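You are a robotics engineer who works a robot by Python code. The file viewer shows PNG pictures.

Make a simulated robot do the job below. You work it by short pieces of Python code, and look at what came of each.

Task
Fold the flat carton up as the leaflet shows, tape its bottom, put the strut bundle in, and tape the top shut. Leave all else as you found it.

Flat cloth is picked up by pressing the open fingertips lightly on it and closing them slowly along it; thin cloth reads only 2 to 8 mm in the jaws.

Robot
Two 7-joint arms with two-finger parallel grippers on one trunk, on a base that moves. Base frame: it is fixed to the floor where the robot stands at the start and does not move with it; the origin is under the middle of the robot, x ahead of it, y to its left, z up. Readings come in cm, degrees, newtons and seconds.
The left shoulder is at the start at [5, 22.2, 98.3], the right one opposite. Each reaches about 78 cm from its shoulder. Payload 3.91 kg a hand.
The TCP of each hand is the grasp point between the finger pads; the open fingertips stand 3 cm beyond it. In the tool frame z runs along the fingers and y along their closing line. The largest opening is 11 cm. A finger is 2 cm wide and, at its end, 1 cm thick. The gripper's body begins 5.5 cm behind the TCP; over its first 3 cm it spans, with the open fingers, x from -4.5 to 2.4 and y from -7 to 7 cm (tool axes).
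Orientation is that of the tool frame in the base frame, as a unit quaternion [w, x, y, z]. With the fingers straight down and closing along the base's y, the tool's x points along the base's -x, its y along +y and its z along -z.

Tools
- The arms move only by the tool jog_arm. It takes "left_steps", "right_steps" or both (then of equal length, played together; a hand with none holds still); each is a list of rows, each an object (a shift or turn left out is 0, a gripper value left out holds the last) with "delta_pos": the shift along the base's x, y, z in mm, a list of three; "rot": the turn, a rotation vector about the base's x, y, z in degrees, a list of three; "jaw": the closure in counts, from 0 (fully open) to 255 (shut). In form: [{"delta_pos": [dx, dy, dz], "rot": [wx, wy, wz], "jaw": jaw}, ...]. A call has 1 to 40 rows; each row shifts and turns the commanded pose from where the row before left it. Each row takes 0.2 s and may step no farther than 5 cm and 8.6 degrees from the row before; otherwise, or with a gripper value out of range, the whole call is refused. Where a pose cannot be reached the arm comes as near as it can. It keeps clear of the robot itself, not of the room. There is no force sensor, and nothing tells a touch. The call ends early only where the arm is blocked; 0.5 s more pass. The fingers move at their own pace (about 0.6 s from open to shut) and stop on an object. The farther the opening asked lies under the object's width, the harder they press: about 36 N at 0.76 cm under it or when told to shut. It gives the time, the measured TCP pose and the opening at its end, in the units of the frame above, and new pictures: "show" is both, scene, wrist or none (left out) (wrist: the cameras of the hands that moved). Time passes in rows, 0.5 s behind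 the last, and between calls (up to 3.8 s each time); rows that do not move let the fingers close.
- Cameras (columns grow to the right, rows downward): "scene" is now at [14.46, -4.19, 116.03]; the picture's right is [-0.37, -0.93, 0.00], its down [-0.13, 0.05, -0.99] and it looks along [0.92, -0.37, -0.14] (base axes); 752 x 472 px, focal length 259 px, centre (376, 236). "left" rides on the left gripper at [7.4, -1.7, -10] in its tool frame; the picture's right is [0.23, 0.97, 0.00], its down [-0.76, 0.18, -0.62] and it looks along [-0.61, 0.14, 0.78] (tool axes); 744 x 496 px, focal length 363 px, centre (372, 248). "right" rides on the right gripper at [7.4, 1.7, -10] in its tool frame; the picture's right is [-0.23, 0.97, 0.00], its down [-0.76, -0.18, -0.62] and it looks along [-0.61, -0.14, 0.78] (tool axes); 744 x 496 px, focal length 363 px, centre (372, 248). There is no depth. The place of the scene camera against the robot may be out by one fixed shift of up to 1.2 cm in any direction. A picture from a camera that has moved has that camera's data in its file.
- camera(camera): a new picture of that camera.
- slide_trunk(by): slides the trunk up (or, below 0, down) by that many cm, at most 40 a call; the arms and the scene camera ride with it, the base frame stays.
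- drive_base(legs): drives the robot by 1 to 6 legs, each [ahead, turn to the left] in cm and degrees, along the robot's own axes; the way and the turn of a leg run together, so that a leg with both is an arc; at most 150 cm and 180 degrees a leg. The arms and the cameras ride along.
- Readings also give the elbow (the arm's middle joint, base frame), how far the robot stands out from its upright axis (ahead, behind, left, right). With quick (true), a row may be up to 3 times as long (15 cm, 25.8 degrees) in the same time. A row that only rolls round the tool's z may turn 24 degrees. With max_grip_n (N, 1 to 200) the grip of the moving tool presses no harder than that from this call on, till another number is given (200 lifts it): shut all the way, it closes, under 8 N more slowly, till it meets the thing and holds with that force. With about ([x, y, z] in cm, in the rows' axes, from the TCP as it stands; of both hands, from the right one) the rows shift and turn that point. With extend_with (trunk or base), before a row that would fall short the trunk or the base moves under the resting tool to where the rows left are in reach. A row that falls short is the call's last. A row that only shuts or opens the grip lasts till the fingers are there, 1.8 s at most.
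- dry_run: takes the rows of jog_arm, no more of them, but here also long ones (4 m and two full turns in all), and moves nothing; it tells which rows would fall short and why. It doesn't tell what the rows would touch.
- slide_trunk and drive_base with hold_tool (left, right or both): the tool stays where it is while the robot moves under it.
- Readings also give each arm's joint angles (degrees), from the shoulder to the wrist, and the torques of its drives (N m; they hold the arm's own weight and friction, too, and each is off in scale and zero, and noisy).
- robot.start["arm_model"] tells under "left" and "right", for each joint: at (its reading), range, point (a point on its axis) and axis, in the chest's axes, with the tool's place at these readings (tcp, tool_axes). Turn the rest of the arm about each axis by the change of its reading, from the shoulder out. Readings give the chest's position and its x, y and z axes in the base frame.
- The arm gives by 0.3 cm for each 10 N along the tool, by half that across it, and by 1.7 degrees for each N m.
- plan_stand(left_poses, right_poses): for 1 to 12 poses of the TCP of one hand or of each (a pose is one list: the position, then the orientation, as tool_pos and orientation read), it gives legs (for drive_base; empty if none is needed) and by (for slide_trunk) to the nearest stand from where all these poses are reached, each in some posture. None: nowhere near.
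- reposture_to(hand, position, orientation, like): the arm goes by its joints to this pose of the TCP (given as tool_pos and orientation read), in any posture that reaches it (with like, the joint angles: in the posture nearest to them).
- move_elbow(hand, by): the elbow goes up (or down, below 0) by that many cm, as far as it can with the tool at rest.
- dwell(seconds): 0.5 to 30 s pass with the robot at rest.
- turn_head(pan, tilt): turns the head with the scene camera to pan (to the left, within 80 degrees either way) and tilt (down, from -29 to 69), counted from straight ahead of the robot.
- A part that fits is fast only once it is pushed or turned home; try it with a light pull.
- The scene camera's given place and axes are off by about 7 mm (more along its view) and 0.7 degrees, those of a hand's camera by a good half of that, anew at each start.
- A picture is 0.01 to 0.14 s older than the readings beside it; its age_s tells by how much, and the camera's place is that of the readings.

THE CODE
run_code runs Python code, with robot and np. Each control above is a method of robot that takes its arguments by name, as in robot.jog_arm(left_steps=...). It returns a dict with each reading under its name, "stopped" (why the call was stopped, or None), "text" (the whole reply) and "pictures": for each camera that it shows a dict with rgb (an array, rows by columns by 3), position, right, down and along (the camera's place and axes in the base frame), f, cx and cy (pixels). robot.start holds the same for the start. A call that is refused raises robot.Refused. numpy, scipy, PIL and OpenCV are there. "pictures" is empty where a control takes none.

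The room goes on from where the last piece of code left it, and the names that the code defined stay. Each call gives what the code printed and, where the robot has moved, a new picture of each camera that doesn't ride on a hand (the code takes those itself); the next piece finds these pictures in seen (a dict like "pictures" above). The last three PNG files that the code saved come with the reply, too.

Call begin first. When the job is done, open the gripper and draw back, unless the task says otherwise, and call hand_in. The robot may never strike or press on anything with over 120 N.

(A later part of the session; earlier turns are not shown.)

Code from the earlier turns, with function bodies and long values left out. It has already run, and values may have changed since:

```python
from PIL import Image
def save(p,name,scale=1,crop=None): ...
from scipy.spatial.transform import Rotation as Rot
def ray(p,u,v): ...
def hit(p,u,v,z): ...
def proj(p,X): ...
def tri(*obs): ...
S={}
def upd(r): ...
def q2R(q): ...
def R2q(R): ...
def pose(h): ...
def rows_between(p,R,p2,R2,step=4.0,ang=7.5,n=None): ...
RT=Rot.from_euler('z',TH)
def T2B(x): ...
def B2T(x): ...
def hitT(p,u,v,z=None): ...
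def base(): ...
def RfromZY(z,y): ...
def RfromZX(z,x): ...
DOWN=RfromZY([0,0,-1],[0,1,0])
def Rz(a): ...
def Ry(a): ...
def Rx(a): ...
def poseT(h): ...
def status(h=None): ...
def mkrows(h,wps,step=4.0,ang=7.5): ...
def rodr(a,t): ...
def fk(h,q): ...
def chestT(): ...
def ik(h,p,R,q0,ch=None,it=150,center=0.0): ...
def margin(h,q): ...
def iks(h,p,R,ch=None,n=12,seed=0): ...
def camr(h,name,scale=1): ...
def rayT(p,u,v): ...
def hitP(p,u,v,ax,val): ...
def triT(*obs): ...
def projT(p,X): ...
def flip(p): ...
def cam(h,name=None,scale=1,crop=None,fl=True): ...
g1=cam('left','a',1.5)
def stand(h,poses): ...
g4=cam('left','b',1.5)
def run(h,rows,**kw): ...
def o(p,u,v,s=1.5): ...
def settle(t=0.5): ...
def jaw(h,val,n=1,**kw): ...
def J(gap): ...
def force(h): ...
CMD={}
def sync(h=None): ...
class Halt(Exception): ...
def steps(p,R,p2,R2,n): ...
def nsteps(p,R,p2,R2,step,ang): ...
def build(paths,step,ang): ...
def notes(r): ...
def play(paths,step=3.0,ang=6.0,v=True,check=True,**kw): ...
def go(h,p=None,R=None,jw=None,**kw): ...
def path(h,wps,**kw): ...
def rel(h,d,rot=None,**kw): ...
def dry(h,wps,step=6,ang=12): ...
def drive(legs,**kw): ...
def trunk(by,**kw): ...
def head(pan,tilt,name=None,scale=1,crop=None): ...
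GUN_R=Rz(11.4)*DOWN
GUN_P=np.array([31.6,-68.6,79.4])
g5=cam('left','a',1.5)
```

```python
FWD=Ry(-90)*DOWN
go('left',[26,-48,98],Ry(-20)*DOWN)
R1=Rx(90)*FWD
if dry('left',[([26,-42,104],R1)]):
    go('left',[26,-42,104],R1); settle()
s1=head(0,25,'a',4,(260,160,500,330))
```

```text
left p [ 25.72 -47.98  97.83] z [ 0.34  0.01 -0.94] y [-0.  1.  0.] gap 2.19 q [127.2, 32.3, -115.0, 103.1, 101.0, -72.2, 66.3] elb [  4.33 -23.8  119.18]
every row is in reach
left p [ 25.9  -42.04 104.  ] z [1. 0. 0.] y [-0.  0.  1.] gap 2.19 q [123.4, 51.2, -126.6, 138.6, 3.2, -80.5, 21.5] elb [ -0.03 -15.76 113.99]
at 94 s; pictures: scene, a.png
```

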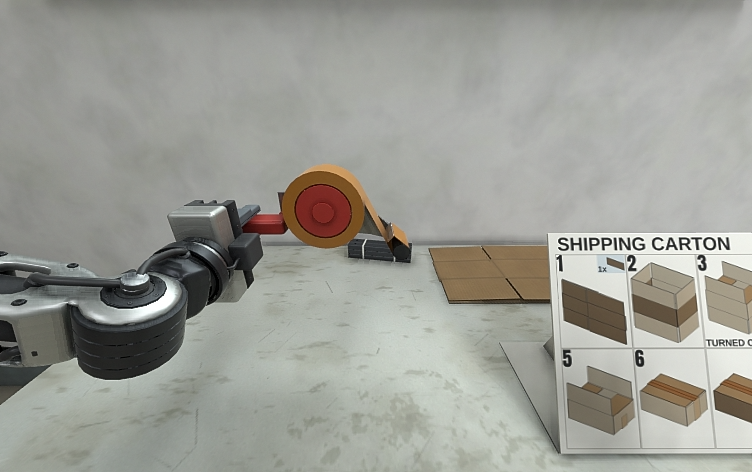

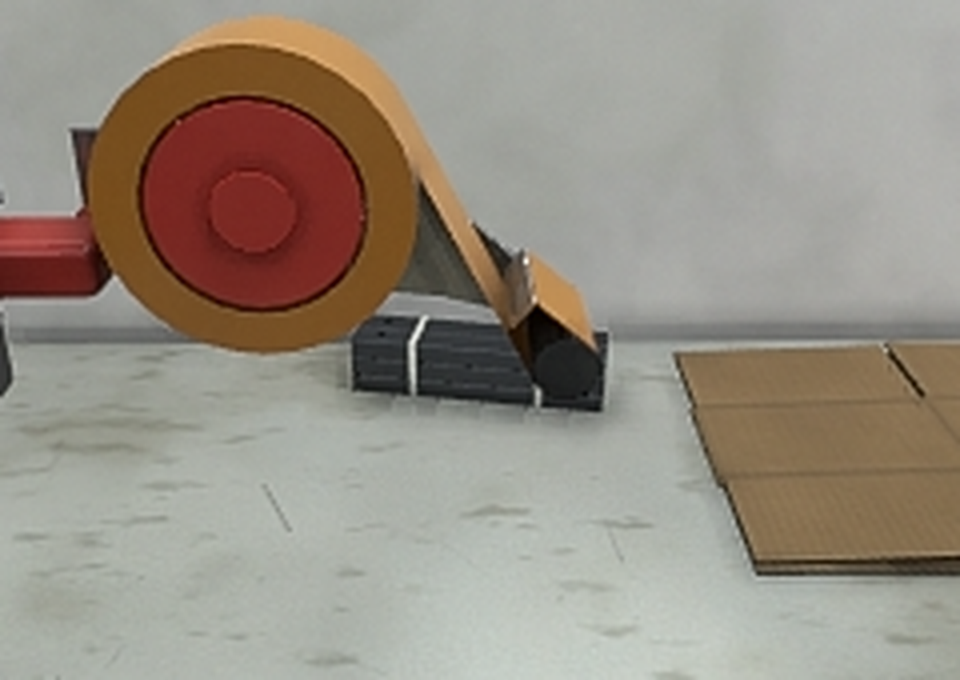

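```python
go('left',[38,-41,104]); settle()
R1=Ry(-72)*DOWN
wps=[([8,-95,100],Ry(-40)*DOWN),([16,-78,104],Ry(-55)*DOWN),([27,-64,104],R1)]
if dry('right',wps):
    path('right',wps); settle()
    n1=cam('right','a',1.5); PL1=poseT('left')
```

```text
left p [ 38.02 -41.2  104.32] z [ 1. -0. -0.] y [0. 0. 1.] gap 2.19 q [115.1, 45.0, -121.2, 111.4, 2.1, -61.4, 20.7] elb [  3.73 -18.07 112.64]
right hand would fall short: row 1, 2, 3, 4, 5, 6, 7, 8, 9 (row 1: joint 4 at its end (1 is at the shoulder); short by 4.0 cm and 7.0 degrees; another posture of the arm reaches the last pose; with extend_with the robot looks for a place from which the rows are in reach)
at 96 s; pictures: scene
```

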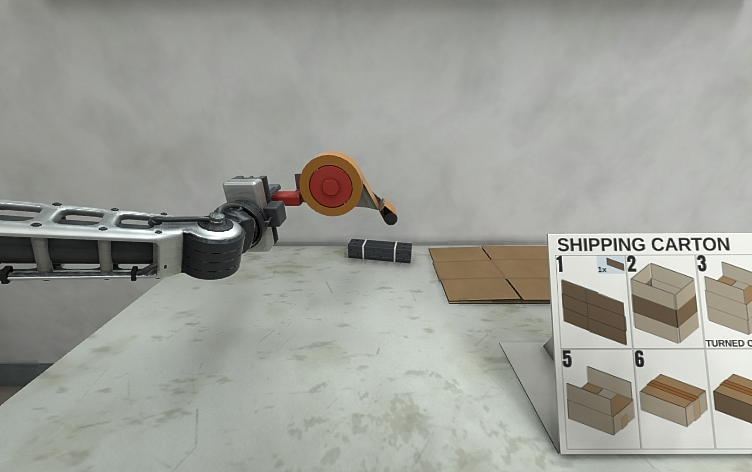

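```python
R1=Ry(-72)*DOWN
wps=[([8,-88,98],Ry(-15)*DOWN),([16,-68,102],Ry(-35)*DOWN),([27,-64,104],R1)]
if dry('right',wps):
    path('right',wps); settle()
    n1=cam('right','a',1.5); PL1=poseT('left')
```

```text
right hand would fall short: row 1, 7, 8, 9, 10, 11 (row 1: joint 4 at its end (1 is at the shoulder); short by 3.4 cm and 1.0 degrees; another posture of the arm reaches the last pose; with extend_with the robot looks for a place from which the rows are in reach)
at 96 s; pictures: scene
```

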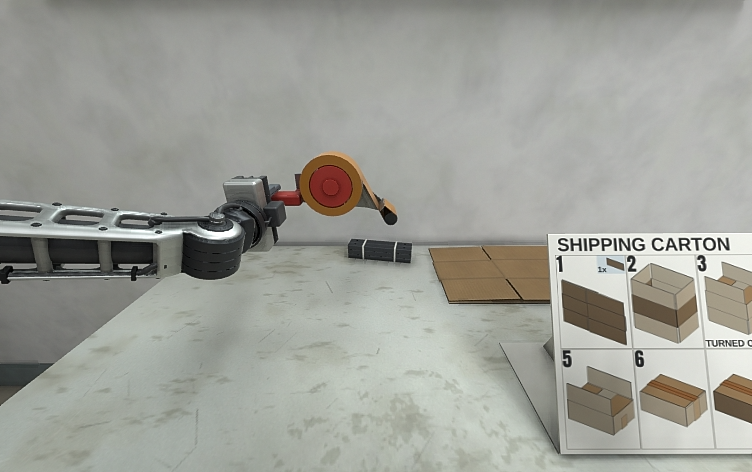

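```python
print(robot.dry_run(right_steps=[{'delta_pos':[0,0,0]}])['text'])
print(robot.dry_run(right_steps=[{'delta_pos':[30,0,0]}])['text'])
status('right'); print(CMD['right'][0])
def simpath(h,wps,q0=None,ch=None,start=None,v=True,step=3,ang=8):
    p,R=start if start is not None else CMD[h]; q=np.array(S[h+'_joint angles'] if q0 is None else q0); worst=0; out=[]
    for w in wps:
        p2=np.array(w[0],float); R2=w[1]; n=nsteps(p,R,p2,R2,step,ang); rv=(R2*R.inv()).as_rotvec()
        for i in range(1,n+1):
            q,e,pts=ik(h,p+(p2-p)*i/n,Rot.from_rotvec(rv*i/n)*R,q,ch,it=40,center=0.15); worst=max(worst,e); out.append((q,e,pts))
        if v: print(p2,'err %.2f'%worst,np.round(q),'elb',np.round(pts[3]))
        p,R=p2,R2
    return worst,out
simpath('right',wps);
```

```text
every row is in reach
every row is in reach
right p [  0.74 -99.88  91.8 ] z [ 0.31  0.   -0.95] y [-0.  1.  0.] gap 10.99 q [-51.0, 57.4, 80.7, 143.8, 90.6, -103.9, 22.0] elb [ -28.39 -108.54   94.74]
[  0.71 -99.88  91.82]
[  8. -88.  98.] err 0.32 [ -5. 108.  31. 139. 109. -84.  56.] elb [ -15. -111.  114.]
[ 16. -68. 102.] err 0.32 [-61. 147.  93. 127.  85. -92.  94.] elb [  6. -97. 117.]
[ 27. -64. 104.] err 3.45 [-66. 147.  79. 126.  35. -80.  99.] elb [  7. -97. 114.]
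at 96 s; pictures: scene
```

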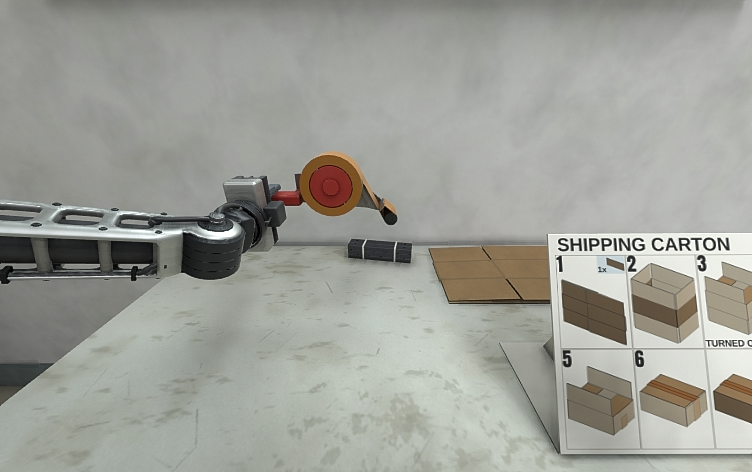

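```python
q=[110,30,-115,100,105,-70,60]
for h in('left','right'):
    x,M,pts,_=fk(h,q); print(x,M[:,2],M[:,1],pts[3])
for s in iks('right',[10,-78,100],Ry(-10)*DOWN,n=16): print(s)
print()
for s in iks('right',[27,-64,104],R1,n=16): print(s)
```

```text
[ 44.75  10.56 -18.49] [ 0.03 -0.05 -1.  ] [ 0.07  1.   -0.05] [30.36 35.53  8.33]
[ 44.77 -10.54 -18.48] [ 0.03  0.05 -1.  ] [-0.07  1.    0.05] [ 30.36 -35.52   8.33]
(np.float64(14.0), array([-29., 132.,  57., 130., 120., -77.,  68.]), array([  -6., -104.,  122.]))
(np.float64(14.0), array([-33., 130.,  61., 130., 118., -80.,  70.]), array([  -5., -104.,  121.]))
(np.float64(14.0), array([ 123.,   54.,  -92.,  130.,  -69.,   94., -103.]), array([  -1., -105.,  115.]))
(np.float64(14.0), array([ 112.,   53.,  -79.,  130.,  109., -101.,   79.]), array([   1., -105.,  112.]))
(np.float64(14.0), array([-29., 132.,  57., 130., 120., -77.,  68.]), array([  -6., -104.,  122.]))
(np.float64(14.0), array([ 144.,   51., -115.,  130.,  -63.,   82., -109.]), array([  -5., -104.,  120.]))

(np.float64(21.9), array([ 116.,   22., -103.,  120., -142.,   88.,  -76.]), array([  8., -92., 116.]))
(np.float64(12.0), array([  48.,   -4.,  -39.,  120.,  -18., -103.,   31.]), array([  6., -79.,  86.]))
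(np.float64(12.5), array([  47.,   -5.,  -38.,  120.,  -19., -102.,   30.]), array([  6., -79.,  85.]))
(np.float64(23.6), array([ 124.,   20., -111.,  120., -138.,   83.,  -70.]), array([  7., -91., 120.]))
(np.float64(12.3), array([  48.,   -5.,  -39.,  120.,  -19., -103.,   30.]), array([  6., -79.,  85.]))
(np.float64(9.0), array([  71.,   15.,  -60.,  120.,    7., -106.,   63.]), array([ 11., -89.,  95.]))
(np.float64(7.2), array([  44.,  -10.,  -35.,  120.,  157.,  101., -156.]), array([  4., -77.,  84.]))
at 96 s; pictures: none, as the robot has not moved
```

```python
def repost(h,p,R,like=None):
    kw={} if like is None else {'like':[float(x) for x in like]}
    r=upd(robot.reposture_to(hand=h,position=[float(x) for x in T2B(p)],orientation=R2q(RT*R),**kw))
    ex=notes(r)
    if ex or r['stopped']: print('NOTE',ex,r['stopped'])
    settle(); CMD[h]=(np.array(p,float),R); status(h)
drive([[-28,0]])
repost('right',[-15,-84,100],Ry(-10)*DOWN,[120,53,-90,125,110,-90,70])
status('left')
```

```text
base T [-49.88 -60.02] head 0.1 chest z 104.19
right p [-15.   -84.08  99.96] z [ 0.17  0.   -0.99] y [-0.  1.  0.] gap 10.99 q [118.2, 64.2, -89.2, 125.4, 106.6, -99.3, 62.8] elb [ -32.01 -108.29  111.08]
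left p [ 10.14 -40.67 104.25] z [ 1.    0.01 -0.  ] y [0. 0. 1.] gap 2.19 q [115.3, 45.0, -121.2, 111.5, 2.3, -61.4, 20.6] elb [-24.99 -18.06 112.94]
at 106 s; pictures: scene
```

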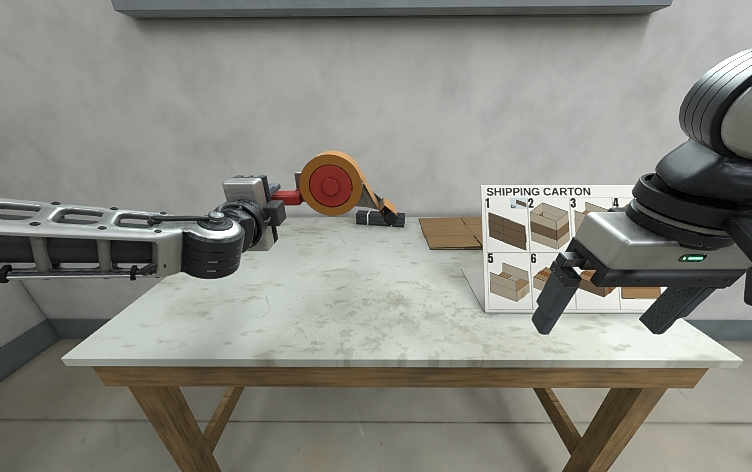

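```python
R1=Ry(-72)*DOWN
wps=[([-8,-68,102],Ry(-35)*DOWN),([-1,-63,104],R1)]
if dry('right',wps):
    path('right',wps); settle()
    n1=cam('right','a',1.5); PL1=poseT('left')
```

```text
every row is in reach
right p [ -0.81 -63.01 104.14] z [ 0.95  0.   -0.31] y [-0.01  1.   -0.  ] gap 10.99 q [117.3, 20.8, -104.0, 119.8, 39.0, -88.1, 105.2] elb [-19.18 -91.05 116.68]
at 110 s; pictures: scene, a.png
```

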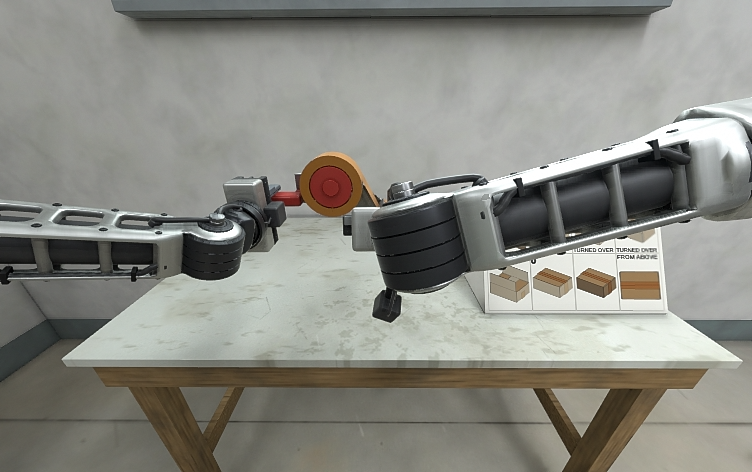

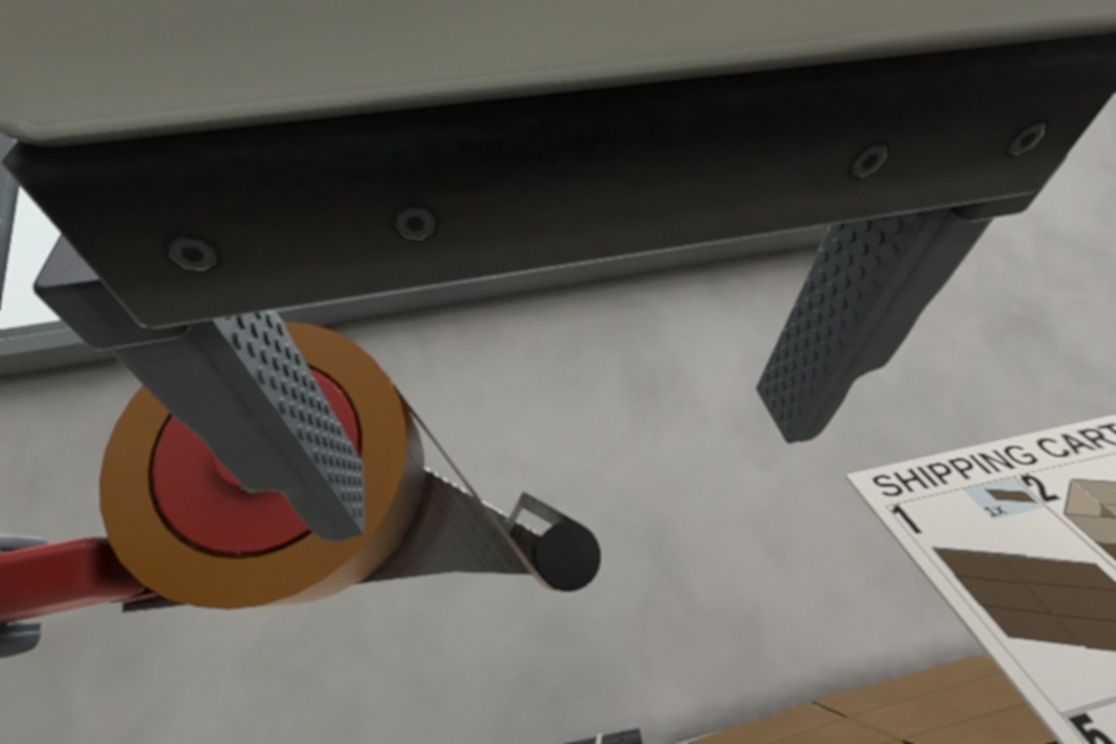

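```python
save(n1,'a',6,(310,300,430,410))
rel('right',[0,5,4]); settle(); n2=cam('right','b',1.5)
rel('right',[1,-13,0],rot=[0,0,12]); settle(); n3=cam('right','c',1.5)
```

```text
right p [ -0.81 -57.84 107.87] z [ 0.95  0.   -0.31] y [-0.  1. -0.] gap 10.99 q [119.7, 11.5, -98.9, 109.8, 45.4, -89.5, 101.7] elb [-18.94 -86.08 118.66]
right p [  0.12 -70.84 108.15] z [ 0.93  0.2  -0.31] y [-0.21  0.98 -0.  ] gap 10.99 q [120.2, 46.2, -101.4, 126.3, 41.2, -65.7, 85.3] elb [ -25.53 -102.46  114.97]
at 113 s; pictures: scene, a.png, b.png, c.png
```

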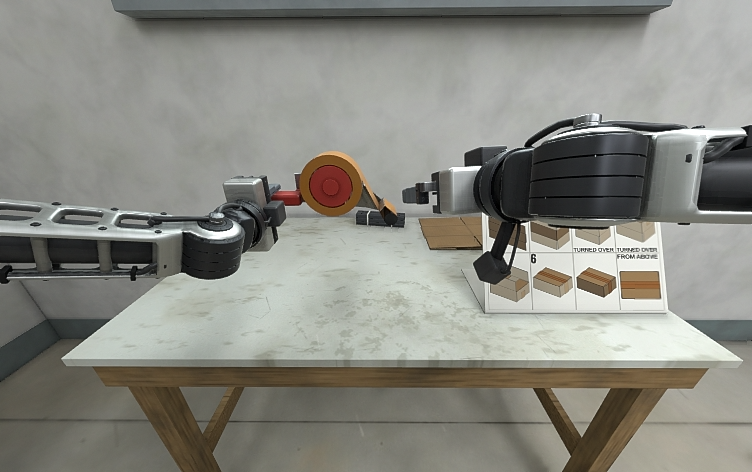

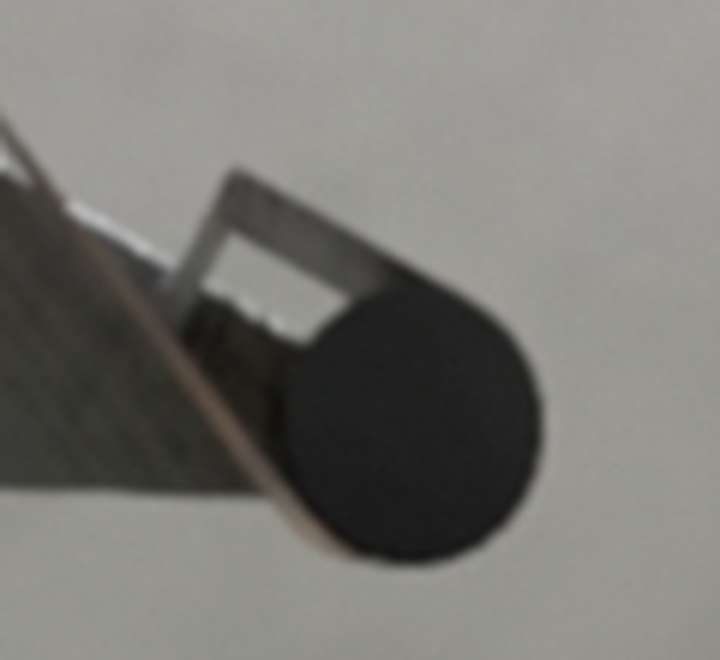

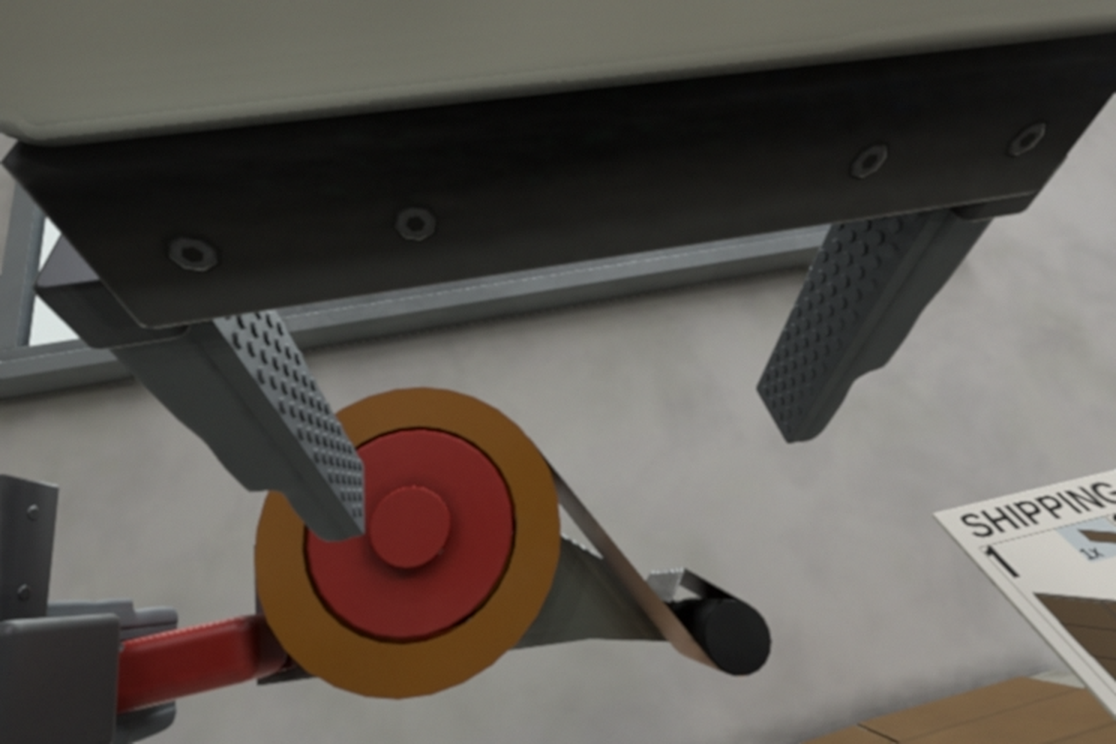

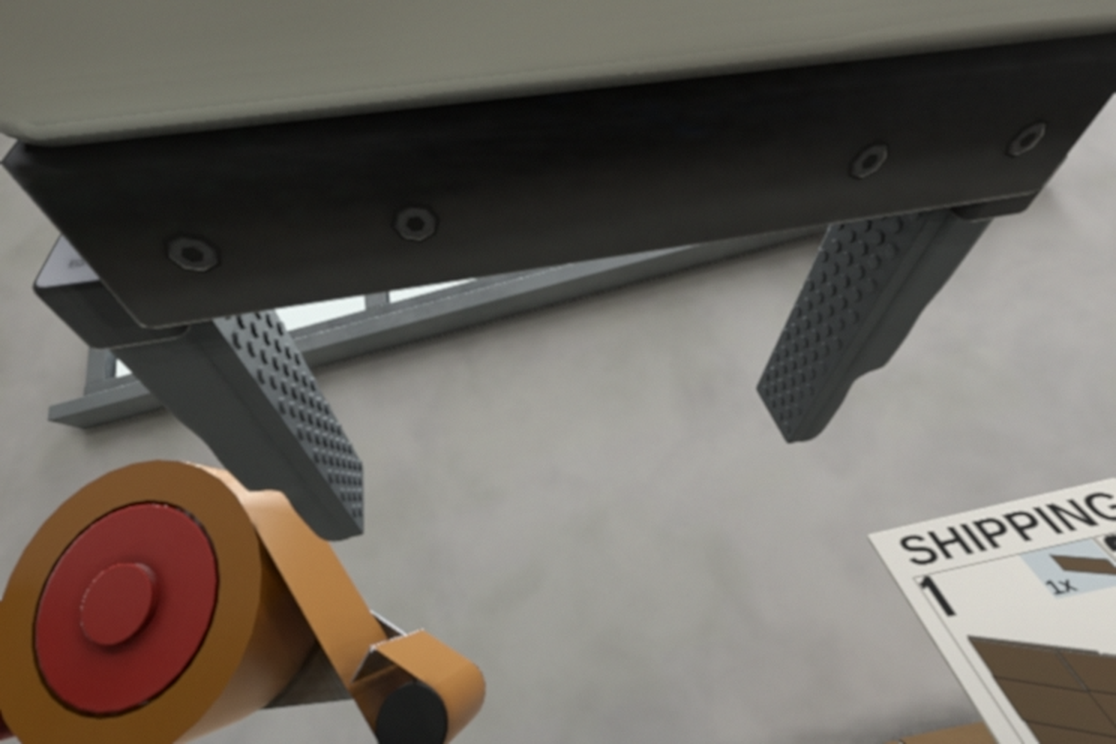

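```python
def toTool(P,X): return P[1].inv().apply(np.array(X)-P[0])
for nm,obs in [('roller near',[o(n1,568,555.5),o(n2,739,639),o(n3,410,717)]),('blade near',[o(n1,524,492),o(n2,685,568),o(n3,376,649)]),('knob',[o(n2,409,527),o(n3,116,604)]),('blade base',[o(n1,505,527),o(n3,353,682)]),('blade far',[o(n2,650,574),o(n3,421,628)])]:
    X,e=triT(*obs); print(nm,toTool(PL1,X),e)
def onTool(p,P,u,v,z):
    o_,d=rayT(p,u,v); ot=toTool(P,o_); dt=P[1].inv().apply(d); return ot+dt*(z-ot[2])/dt[2]
import cv2
def rectTool(p,P,z,xr,yr,s=40):
    xs=np.arange(xr[0],xr[1],np.sign(xr[1]-xr[0])/s); ys=np.arange(yr[0],yr[1],np.sign(yr[1]-yr[0])/s)
    X,Y=np.meshgrid(xs,ys); Q=np.c_[X.ravel(),Y.ravel(),np.full(X.size,z)]
    W=T2B(P[0]+P[1].apply(Q))-p['position']; zz=W@p['along']
    u=(p['cx']+p['f']*(W@p['right'])/zz-0.5).reshape(X.shape); v=(p['cy']+p['f']*(W@p['down'])/zz-0.5).reshape(X.shape)
    return cv2.remap(p['rgb'],u.astype('f4'),v.astype('f4'),cv2.INTER_CUBIC)
im=rectTool(n2,PL1,-2.0,(2,-26),(10,-8)).copy()
for x in range(2,-27,-2): cv2.line(im,((2-x)*40,0),((2-x)*40,720),(0,255,0),1); cv2.putText(im,str(x),((2-x)*40+2,14),0,0.5,(255,255,0))
for y in range(10,-9,-2): cv2.line(im,(0,(10-y)*40),(1120,(10-y)*40),(0,255,0),1); cv2.putText(im,str(y),(2,(10-y)*40-2),0,0.5,(255,255,0))
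Image.fromarray(im).save('a.png')
```

```text
roller near [-22.63  -3.79  -2.41] [array([ 0.5, -0.9]), array([-1.6, -2.4]), array([0.1, 3.8])]
blade near [-21.56  -1.32  -2.14] [array([1.3, 1. ]), array([-0.2,  0.7]), array([-1. , -1.9])]
knob [-12.12   2.16  -2.54] [array([0.1, 0.6]), array([-0. , -0.7])]
blade base [-20.56  -2.31  -1.88] [array([-0.2, -0.4]), array([0.2, 0.4])]
blade far [-21.38  -1.33   2.73] [array([-0.2, -1. ]), array([0.1, 1. ])]
at 113 s; pictures: a.png
```

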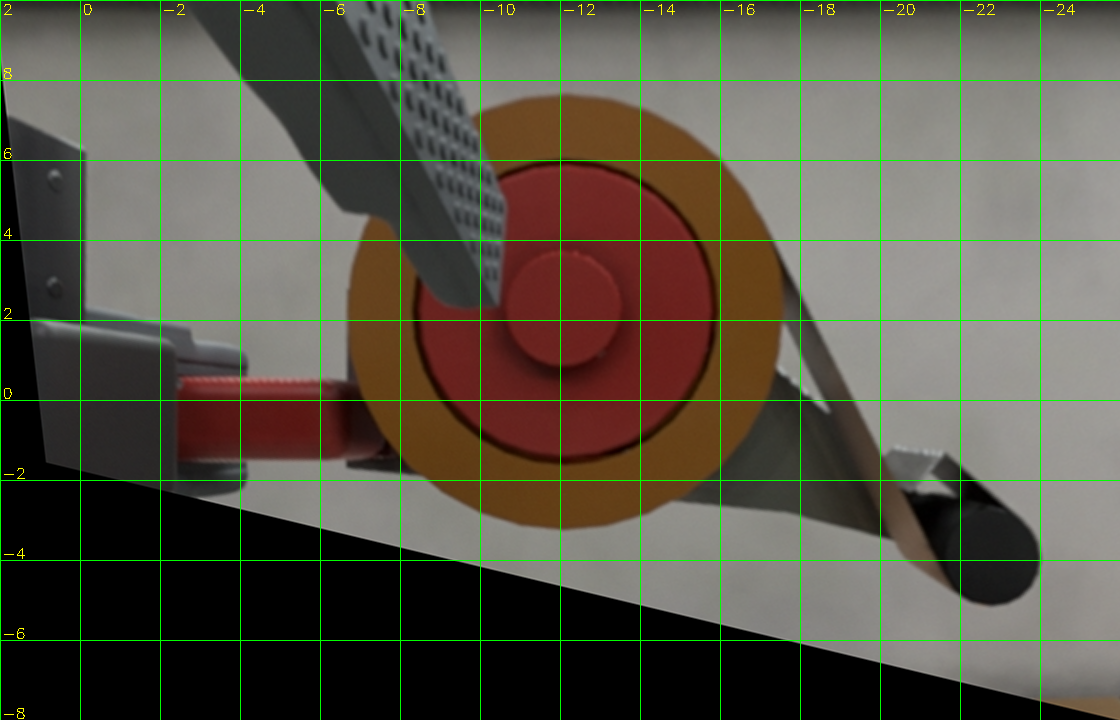

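```python
def cbase():
    c,Rc=chestT(); return c[0],c[1],np.degrees(np.arctan2(Rc[1,0],Rc[0,0]))
def base():
    x,y,h=cbase(); print('base T %.1f %.1f head %.1f chest z %.1f'%(x,y,h,S['chest position'][2]))
def wrap(a): return (a+180)%360-180
def goto(x,y,h,back=False):
    x0,y0,h0=cbase(); a=np.degrees(np.arctan2(y-y0,x-x0)); d=float(np.hypot(x-x0,y-y0))
    if back: a=wrap(a+180); d=-d
    drive([[0,float(wrap(a-h0))],[d,0],[0,float(wrap(h-a))]])
path('right',[([-10,-76,106],Ry(-35)*DOWN),([-14,-86,106],Ry(-10)*DOWN)])
path('left',[([2,-38,98],Ry(-10)*DOWN)])
goto(-21,-40,0)
status()
s2=head(0,38)
```

```text
right p [-14.17 -86.18 105.93] z [ 0.17  0.   -0.98] y [-0.  1.  0.] gap 10.99 q [132.6, 62.7, -96.8, 115.8, 113.6, -103.1, 55.1] elb [ -33.6  -107.86  114.41]
left p [  2.13 -38.    97.93] z [ 0.17 -0.   -0.99] y [ 0.  1. -0.] gap 2.19 q [107.5, 42.0, -92.9, 86.1, 95.6, -92.6, 43.8] elb [-22.77 -19.71 111.39]
NOTE [] stopped in leg 2: the robot was blocked (the scanner: something stands in the base's way); the commanded pose is now the measured one
base T -23.8 -41.9 head 35.3 chest z 104.5
left p [ 6.04  6.23 97.91] z [ 0.14  0.1  -0.99] y [-0.57  0.82  0.  ] gap 2.19 q [107.5, 42.0, -92.8, 86.1, 95.5, -92.6, 43.8] elb [-24.85   6.74 111.34]
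right p [ 20.35 -42.35 106.02] z [ 0.14  0.1  -0.98] y [-0.57  0.82  0.  ] gap 10.99 q [132.3, 62.8, -97.0, 116.3, 113.2, -102.7, 55.4] elb [ 17.15 -71.53 114.59]
at 131 s; pictures: scene
```

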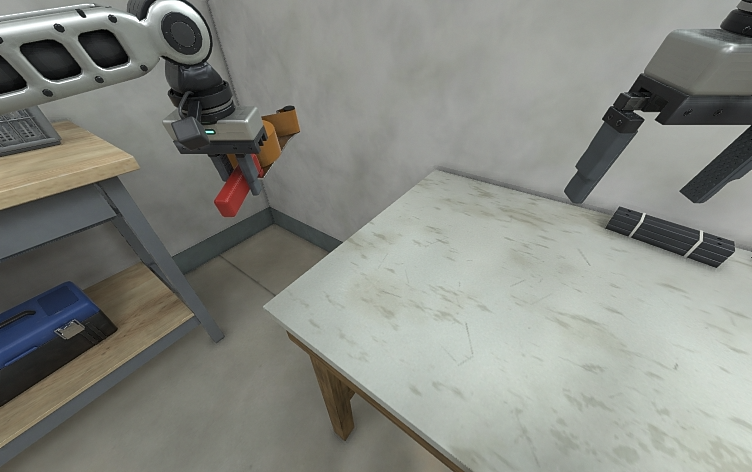

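```python
drive([[0,-35.3]])
status()
GP_R=Rz(0)*DOWN; GP_P=np.array([34,-13,79.4])
if dry('left',[(GP_P+[0,0,8],GP_R),(GP_P,GP_R)]):
    go('left',GP_P+[0,0,6],GP_R); go('left',GP_P+[0,0,0.1],step=1.5); settle(); status('left')
    jaw('left',J(6.5)); go('left',GP_P+[0,0,14]); settle()
    cam('left','a',1.5)
```

```text
base T -23.7 -42.0 head 0.5 chest z 104.5
left p [ 28.08 -19.42  97.84] z [ 0.17 -0.   -0.99] y [-0.  1. -0.] gap 2.19 q [107.4, 42.1, -92.7, 86.3, 95.5, -92.7, 43.9] elb [  3.38  -0.93 111.51]
right p [ 12.24 -67.48 105.88] z [ 0.17  0.   -0.98] y [-0.01  1.    0.  ] gap 10.99 q [132.2, 62.7, -97.0, 116.3, 113.2, -102.6, 55.4] elb [ -6.73 -89.44 114.65]
every row is in reach
left p [ 33.76 -13.2   85.68] z [ 0.  0. -1.] y [0. 1. 0.] gap 2.19 q [94.7, 34.5, -99.6, 57.7, 96.8, -86.4, 22.0] elb [  6.4   -4.17 106.21]
left p [ 33.99 -13.19  79.62] z [ 0.  0. -1.] y [0. 1. 0.] gap 2.19 q [88.1, 33.7, -99.4, 55.9, 94.4, -80.5, 21.3] elb [  6.72  -4.7  103.06]
left p [ 33.82 -13.06  79.69] z [ 0.  0. -1.] y [0. 1. 0.] gap 2.19 q [88.1, 33.8, -99.4, 56.1, 94.4, -80.5, 21.4] elb [  6.75  -4.21 103.17]
left p [ 33.87 -12.86  93.44] z [ 0. -0. -1.] y [ 0.  1. -0.] gap 6.54 q [100.1, 33.5, -93.4, 54.8, 95.5, -96.4, 20.7] elb [  6.74  -4.55 108.85]
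at 140 s; pictures: scene, a.png
```

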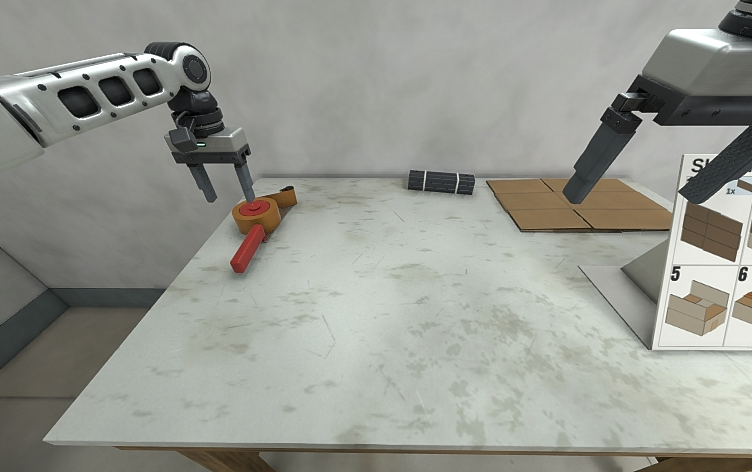

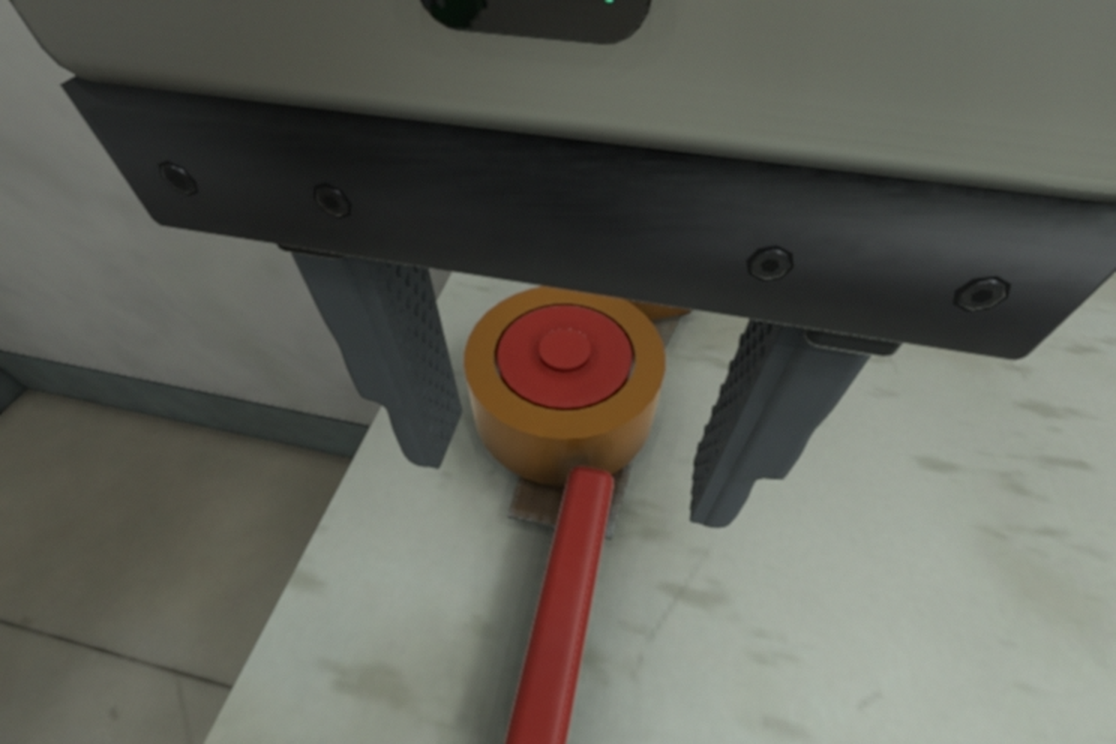

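```python
go('left',[20,-32,112],Ry(-15)*DOWN)
goto(-20.5,-65,-58)
status()
s2=head(55,32)
```

```text
left p [ 19.8  -31.96 111.95] z [ 0.26  0.   -0.97] y [0. 1. 0.] gap 6.54 q [123.8, 27.1, -84.5, 89.3, 107.0, -103.8, 64.6] elb [  3.77  -7.73 119.63]
NOTE [] stopped in leg 1: the robot was blocked (the scanner: something stands in the base's way); the commanded pose is now the measured one
base T -23.8 -42.0 head -41.0 chest z 104.4
left p [ 15.49 -63.25 112.18] z [ 0.19 -0.17 -0.97] y [0.66 0.75 0.  ] gap 6.54 q [123.6, 27.2, -84.5, 89.3, 106.9, -103.8, 64.5] elb [ 19.4  -34.35 119.35]
right p [-13.71 -84.84 105.95] z [ 0.13 -0.11 -0.98] y [0.66 0.76 0.  ] gap 10.99 q [132.2, 62.7, -96.9, 116.2, 113.2, -102.7, 55.4] elb [-42.81 -88.81 114.44]
at 152 s; pictures: scene
```

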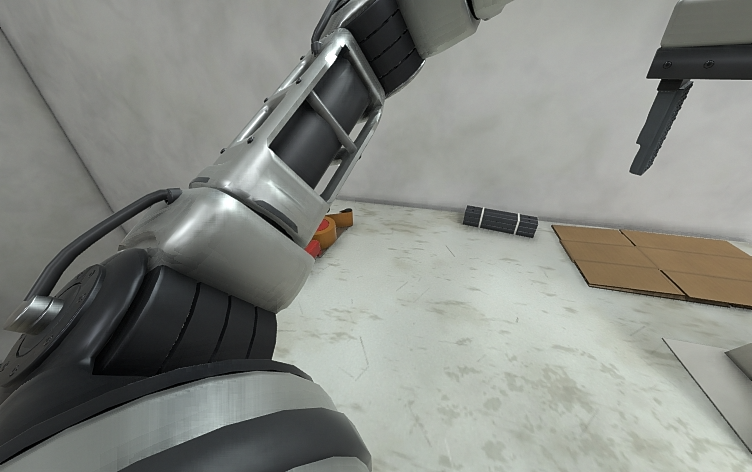

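```python
drive([[0,36],[-16,0]])
goto(-20.5,-66,-58)
status()
```

```text
base T -39.7 -40.4 head -5.2 chest z 104.2
NOTE [] stopped in leg 2: the robot was blocked (the scanner: something stands in the base's way); the commanded pose is now the measured one
base T -24.6 -60.8 head -53.5 chest z 104.3
left p [  9.21 -90.03 112.06] z [ 0.15 -0.21 -0.97] y [ 0.81  0.59 -0.  ] gap 6.54 q [123.6, 27.2, -84.4, 89.3, 106.9, -103.8, 64.5] elb [ 19.34 -62.64 119.73]
right p [ -24.06 -104.89  105.9 ] z [ 0.1  -0.14 -0.98] y [0.81 0.59 0.  ] gap 10.99 q [132.1, 62.7, -96.8, 116.2, 113.1, -102.7, 55.4] elb [ -52.97 -102.25  114.5 ]
at 165 s; pictures: scene
```

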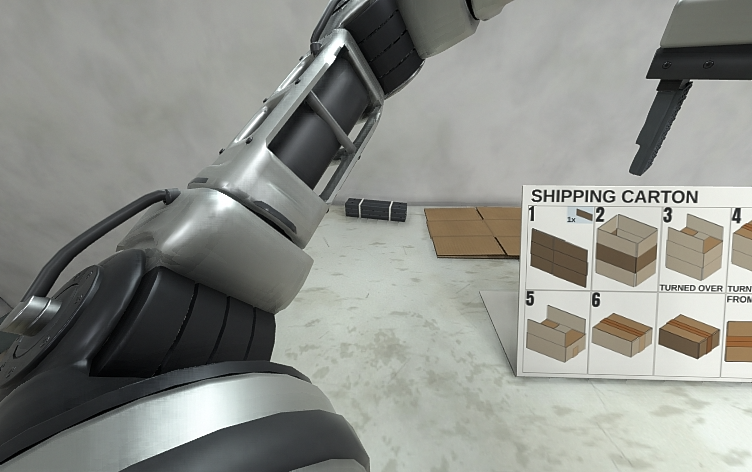

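```python
wps=[([30,-70,110],Rz(-15)*Ry(-20)*DOWN),([50,-66,96],Rz(0)*Ry(-30)*DOWN)]
if dry('left',wps):
    path('left',wps); settle(); b1=cam('left','a',1.5)
    go('left',[52,-52,92],Rz(-15)*Ry(-35)*DOWN); settle(); b2=cam('left','b',1.5)
```

```text
every row is in reach
left p [ 49.97 -66.13  95.97] z [ 0.5  -0.   -0.87] y [0. 1. 0.] gap 6.54 q [116.4, 73.6, -108.7, 80.8, 70.3, -82.4, 59.7] elb [ 24.51 -42.57 108.26]
left p [ 51.84 -52.09  91.97] z [ 0.55 -0.14 -0.82] y [0.26 0.97 0.  ] gap 6.54 q [115.8, 99.2, -105.3, 86.9, 69.4, -68.9, 28.0] elb [ 18.58 -32.08 102.61]
at 172 s; pictures: scene, a.png, b.png
```

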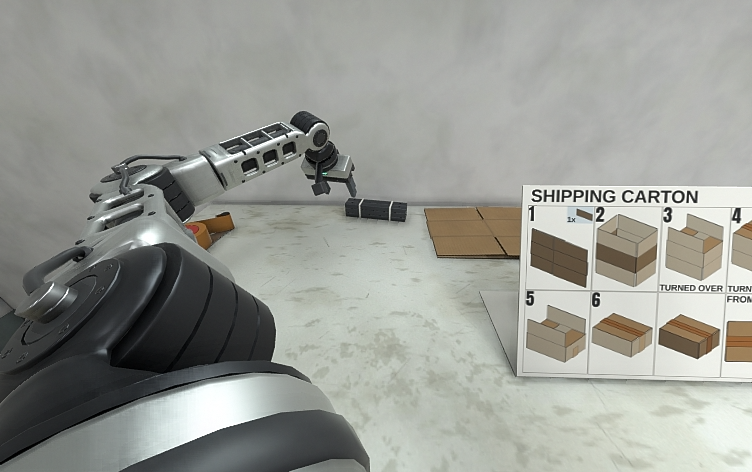

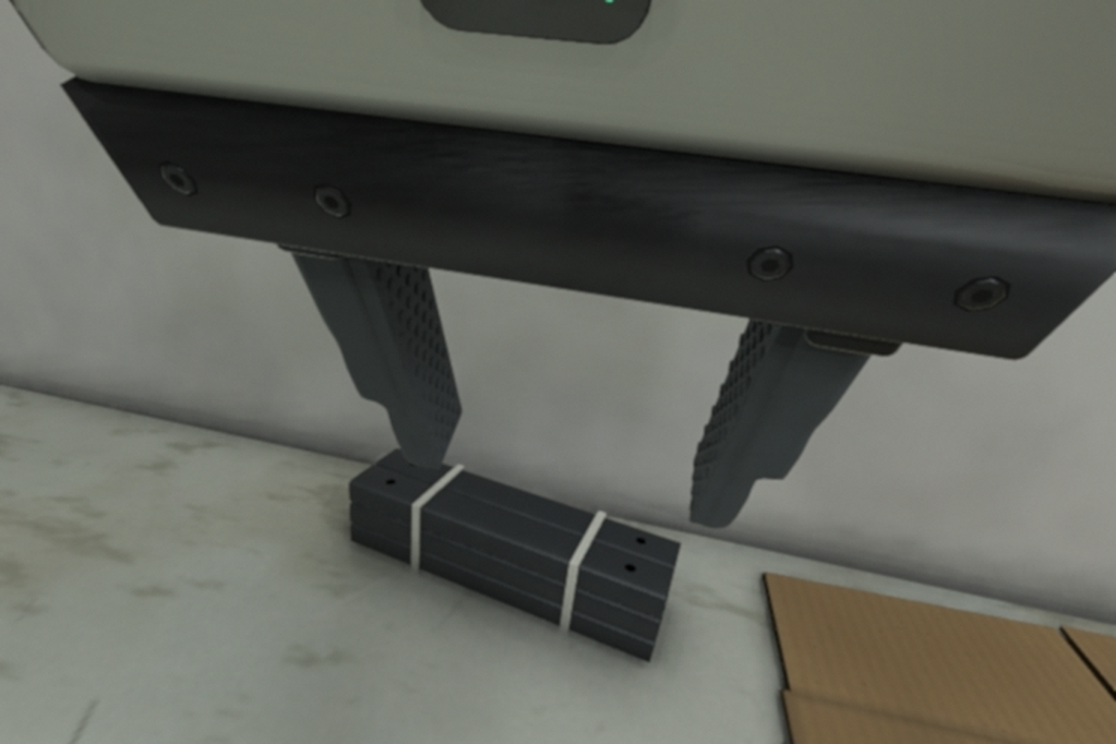

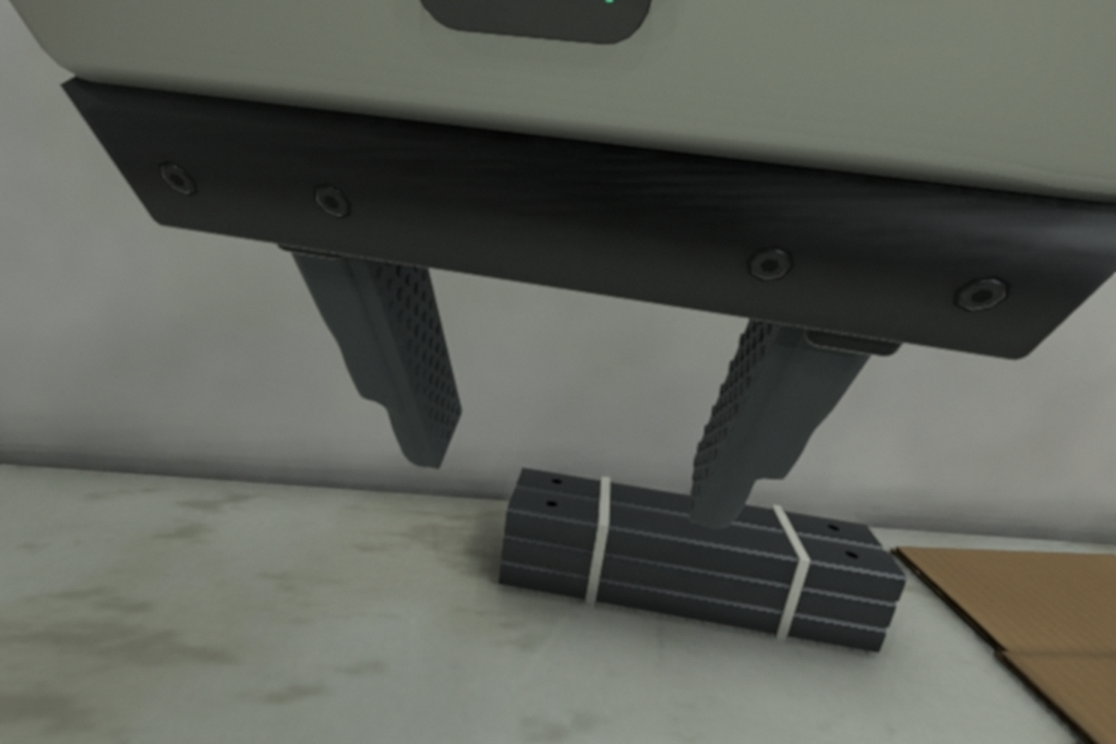

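```python
for nm,a,b in [('topNL',(350,484),(508,510)),('botNL',(351,538),(499,581)),('topNR',(669,598),(905,579)),('botNR',(650,661),(879,651)),('topFR',(680,544),(868,526)),('hole1',(390,482),(551,504)),('hole2',(630,568),(851,554)),('hole3',(641,541),(833,527)),('cartonFL',(765,574),(897,548)),('crease',(785,690),(1001,652))]:
    print(nm,triT(o(b1,*a),o(b2,*b)))
for yaw,tilt in [(-30,35),(-30,45),(-40,45),(-40,55),(-50,50),(-50,60),(-20,40),(0,40)]:
    for P in ([66,-62,79.5],[65,-66,79.5]):
        q,e,pts=ik('left',P,Rz(yaw)*Ry(-tilt)*DOWN,S['left_joint angles']); print(yaw,tilt,P,round(e,1),np.round(q))
```

```text
topNL (array([ 64.43, -51.76,  80.68]), [array([ 0. , -0.2]), array([0. , 0.3])])
botNL (array([ 64.42, -51.7 ,  76.44]), [array([-0.1,  0.6]), array([-0. , -0.8])])
topNR (array([ 61.26, -71.45,  80.47]), [array([0. , 0.7]), array([-0.3, -0.6])])
botNR (array([ 60.96, -71.23,  76.26]), [array([0. , 0.4]), array([-0.2, -0.4])])
topFR (array([ 65.26, -71.98,  80.89]), [array([0. , 0.6]), array([-0.2, -0.6])])
hole1 (array([ 65.22, -54.  ,  80.8 ]), [array([-0. ,  0.4]), array([-0.1, -0.5])])
hole2 (array([ 62.5 , -69.28,  80.8 ]), [array([0., 0.]), array([-0., -0.])])
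hole3 (array([ 64.96, -69.74,  80.79]), [array([0. , 0.1]), array([-0., -0.])])
cartonFL (array([ 69.92, -78.55,  76.53]), [array([0. , 0.1]), array([-0.1, -0.1])])
crease (array([ 61.19, -78.3 ,  76.36]), [array([0.1, 0.3]), array([-0.2, -0.3])])
-30 35 [66, -62, 79.5] 3.0 [  75.   49. -116.    2.  148.  -48.  -35.]
-30 35 [65, -66, 79.5] 2.5 [  76.   45. -110.    2.  138.  -47.  -29.]
-30 45 [66, -62, 79.5] 1.1 [ 74.  58. -98.  20. 130. -33. -31.]
-30 45 [65, -66, 79.5] 0.0 [  76.   50. -101.   11.  132.  -35.  -30.]
-40 45 [66, -62, 79.5] 2.1 [  71.   52. -100.    2.  153.  -46.  -57.]
-40 45 [65, -66, 79.5] 1.4 [ 73.  48. -88.   2. 136. -44. -51.]
-40 55 [66, -62, 79.5] 1.2 [ 60.  60. -62.  20. 129. -34. -57.]
-40 55 [65, -66, 79.5] 0.0 [ 69.  54. -87.  13. 148. -32. -60.]
-50 50 [66, -62, 79.5] 3.1 [ 71.  61. -99.  17. 162. -43. -70.]
-50 50 [65, -66, 79.5] 2.3 [ 71.  57. -93.  17. 152. -41. -65.]
-50 60 [66, -62, 79.5] 3.3 [ 56.  59. -48.  17. 133. -44. -75.]
-50 60 [65, -66, 79.5] 1.8 [ 66.  50. -57.   2. 138. -46. -81.]
-20 40 [66, -62, 79.5] 1.2 [  75.   48. -109.    3.  133.  -40.  -20.]
-20 40 [65, -66, 79.5] 0.5 [  76.   44. -105.    3.  123.  -40.  -13.]
0 40 [66, -62, 79.5] 1.1 [  76.   44. -123.    2.  123.  -40.   16.]
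0 40 [65, -66, 79.5] 0.8 [  77.   40. -123.    3.  116.  -41.   23.]
at 172 s; pictures: none, as the robot has not moved
```

```python
R1=Rz(-9.5)*Ry(-44)*DOWN
P=np.array([63.9,-61.7,83.5])
go('left',[58,-60,88],R1,J(7.5))
go('left',P+[0,0,1.5],step=2); settle(); status('left')
cam('left','a',1.5)
for i in range(8):
    rel('left',[0,0,-0.3],v=False); settle(); p,_=poseT('left'); print(CMD['left'][0][2],p,S['left_joint torques'])
    if p[2]-CMD['left'][0][2]>0.3: break
cam('left','b',1.5)
```

```text
left p [ 57.87 -60.35  87.95] z [ 0.68 -0.11 -0.72] y [0.17 0.99 0.  ] gap 7.46 q [105.4, 81.3, -114.4, 73.7, 62.6, -48.9, 49.5] elb [ 23.5  -39.23 105.64]
left p [ 63.79 -61.98  85.11] z [ 0.69 -0.11 -0.72] y [0.16 0.99 0.01] gap 7.46 q [94.5, 66.0, -115.8, 46.3, 80.6, -36.9, 37.3] elb [ 25.62 -46.76 105.34]
left p [ 63.79 -62.    85.12] z [ 0.69 -0.11 -0.72] y [0.16 0.99 0.01] gap 7.46 q [94.5, 65.9, -115.8, 46.3, 80.5, -36.9, 37.4] elb [ 25.62 -46.76 105.34]
84.7 [ 63.91 -62.04  84.62] [12.24, 1.11, 5.48, -0.73, -0.35, 0.52, -0.12]
84.4 [ 63.71 -62.04  84.43] [11.73, 1.2, 5.86, -0.56, -0.3, 0.57, -0.13]
84.10000000000001 [ 63.78 -62.04  84.11] [11.87, 0.26, 5.29, -0.5, -0.27, 0.49, -0.12]
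83.80000000000001 [ 63.86 -61.96  83.74] [12.48, 0.62, 5.2, -0.9, -0.33, 0.49, -0.11]
83.50000000000001 [ 63.87 -61.89  83.58] [10.41, 1.39, 4.55, -0.36, -0.12, 0.03, -0.07]
83.20000000000002 [ 63.81 -61.8   83.48] [8.41, 0.79, 3.94, 0.24, 0.38, -0.45, 0.08]
82.90000000000002 [ 63.83 -61.88  83.44] [7.07, 1.14, 3.2, 0.99, 0.67, -0.96, 0.2]
at 182 s; pictures: scene, a.png, b.png
```

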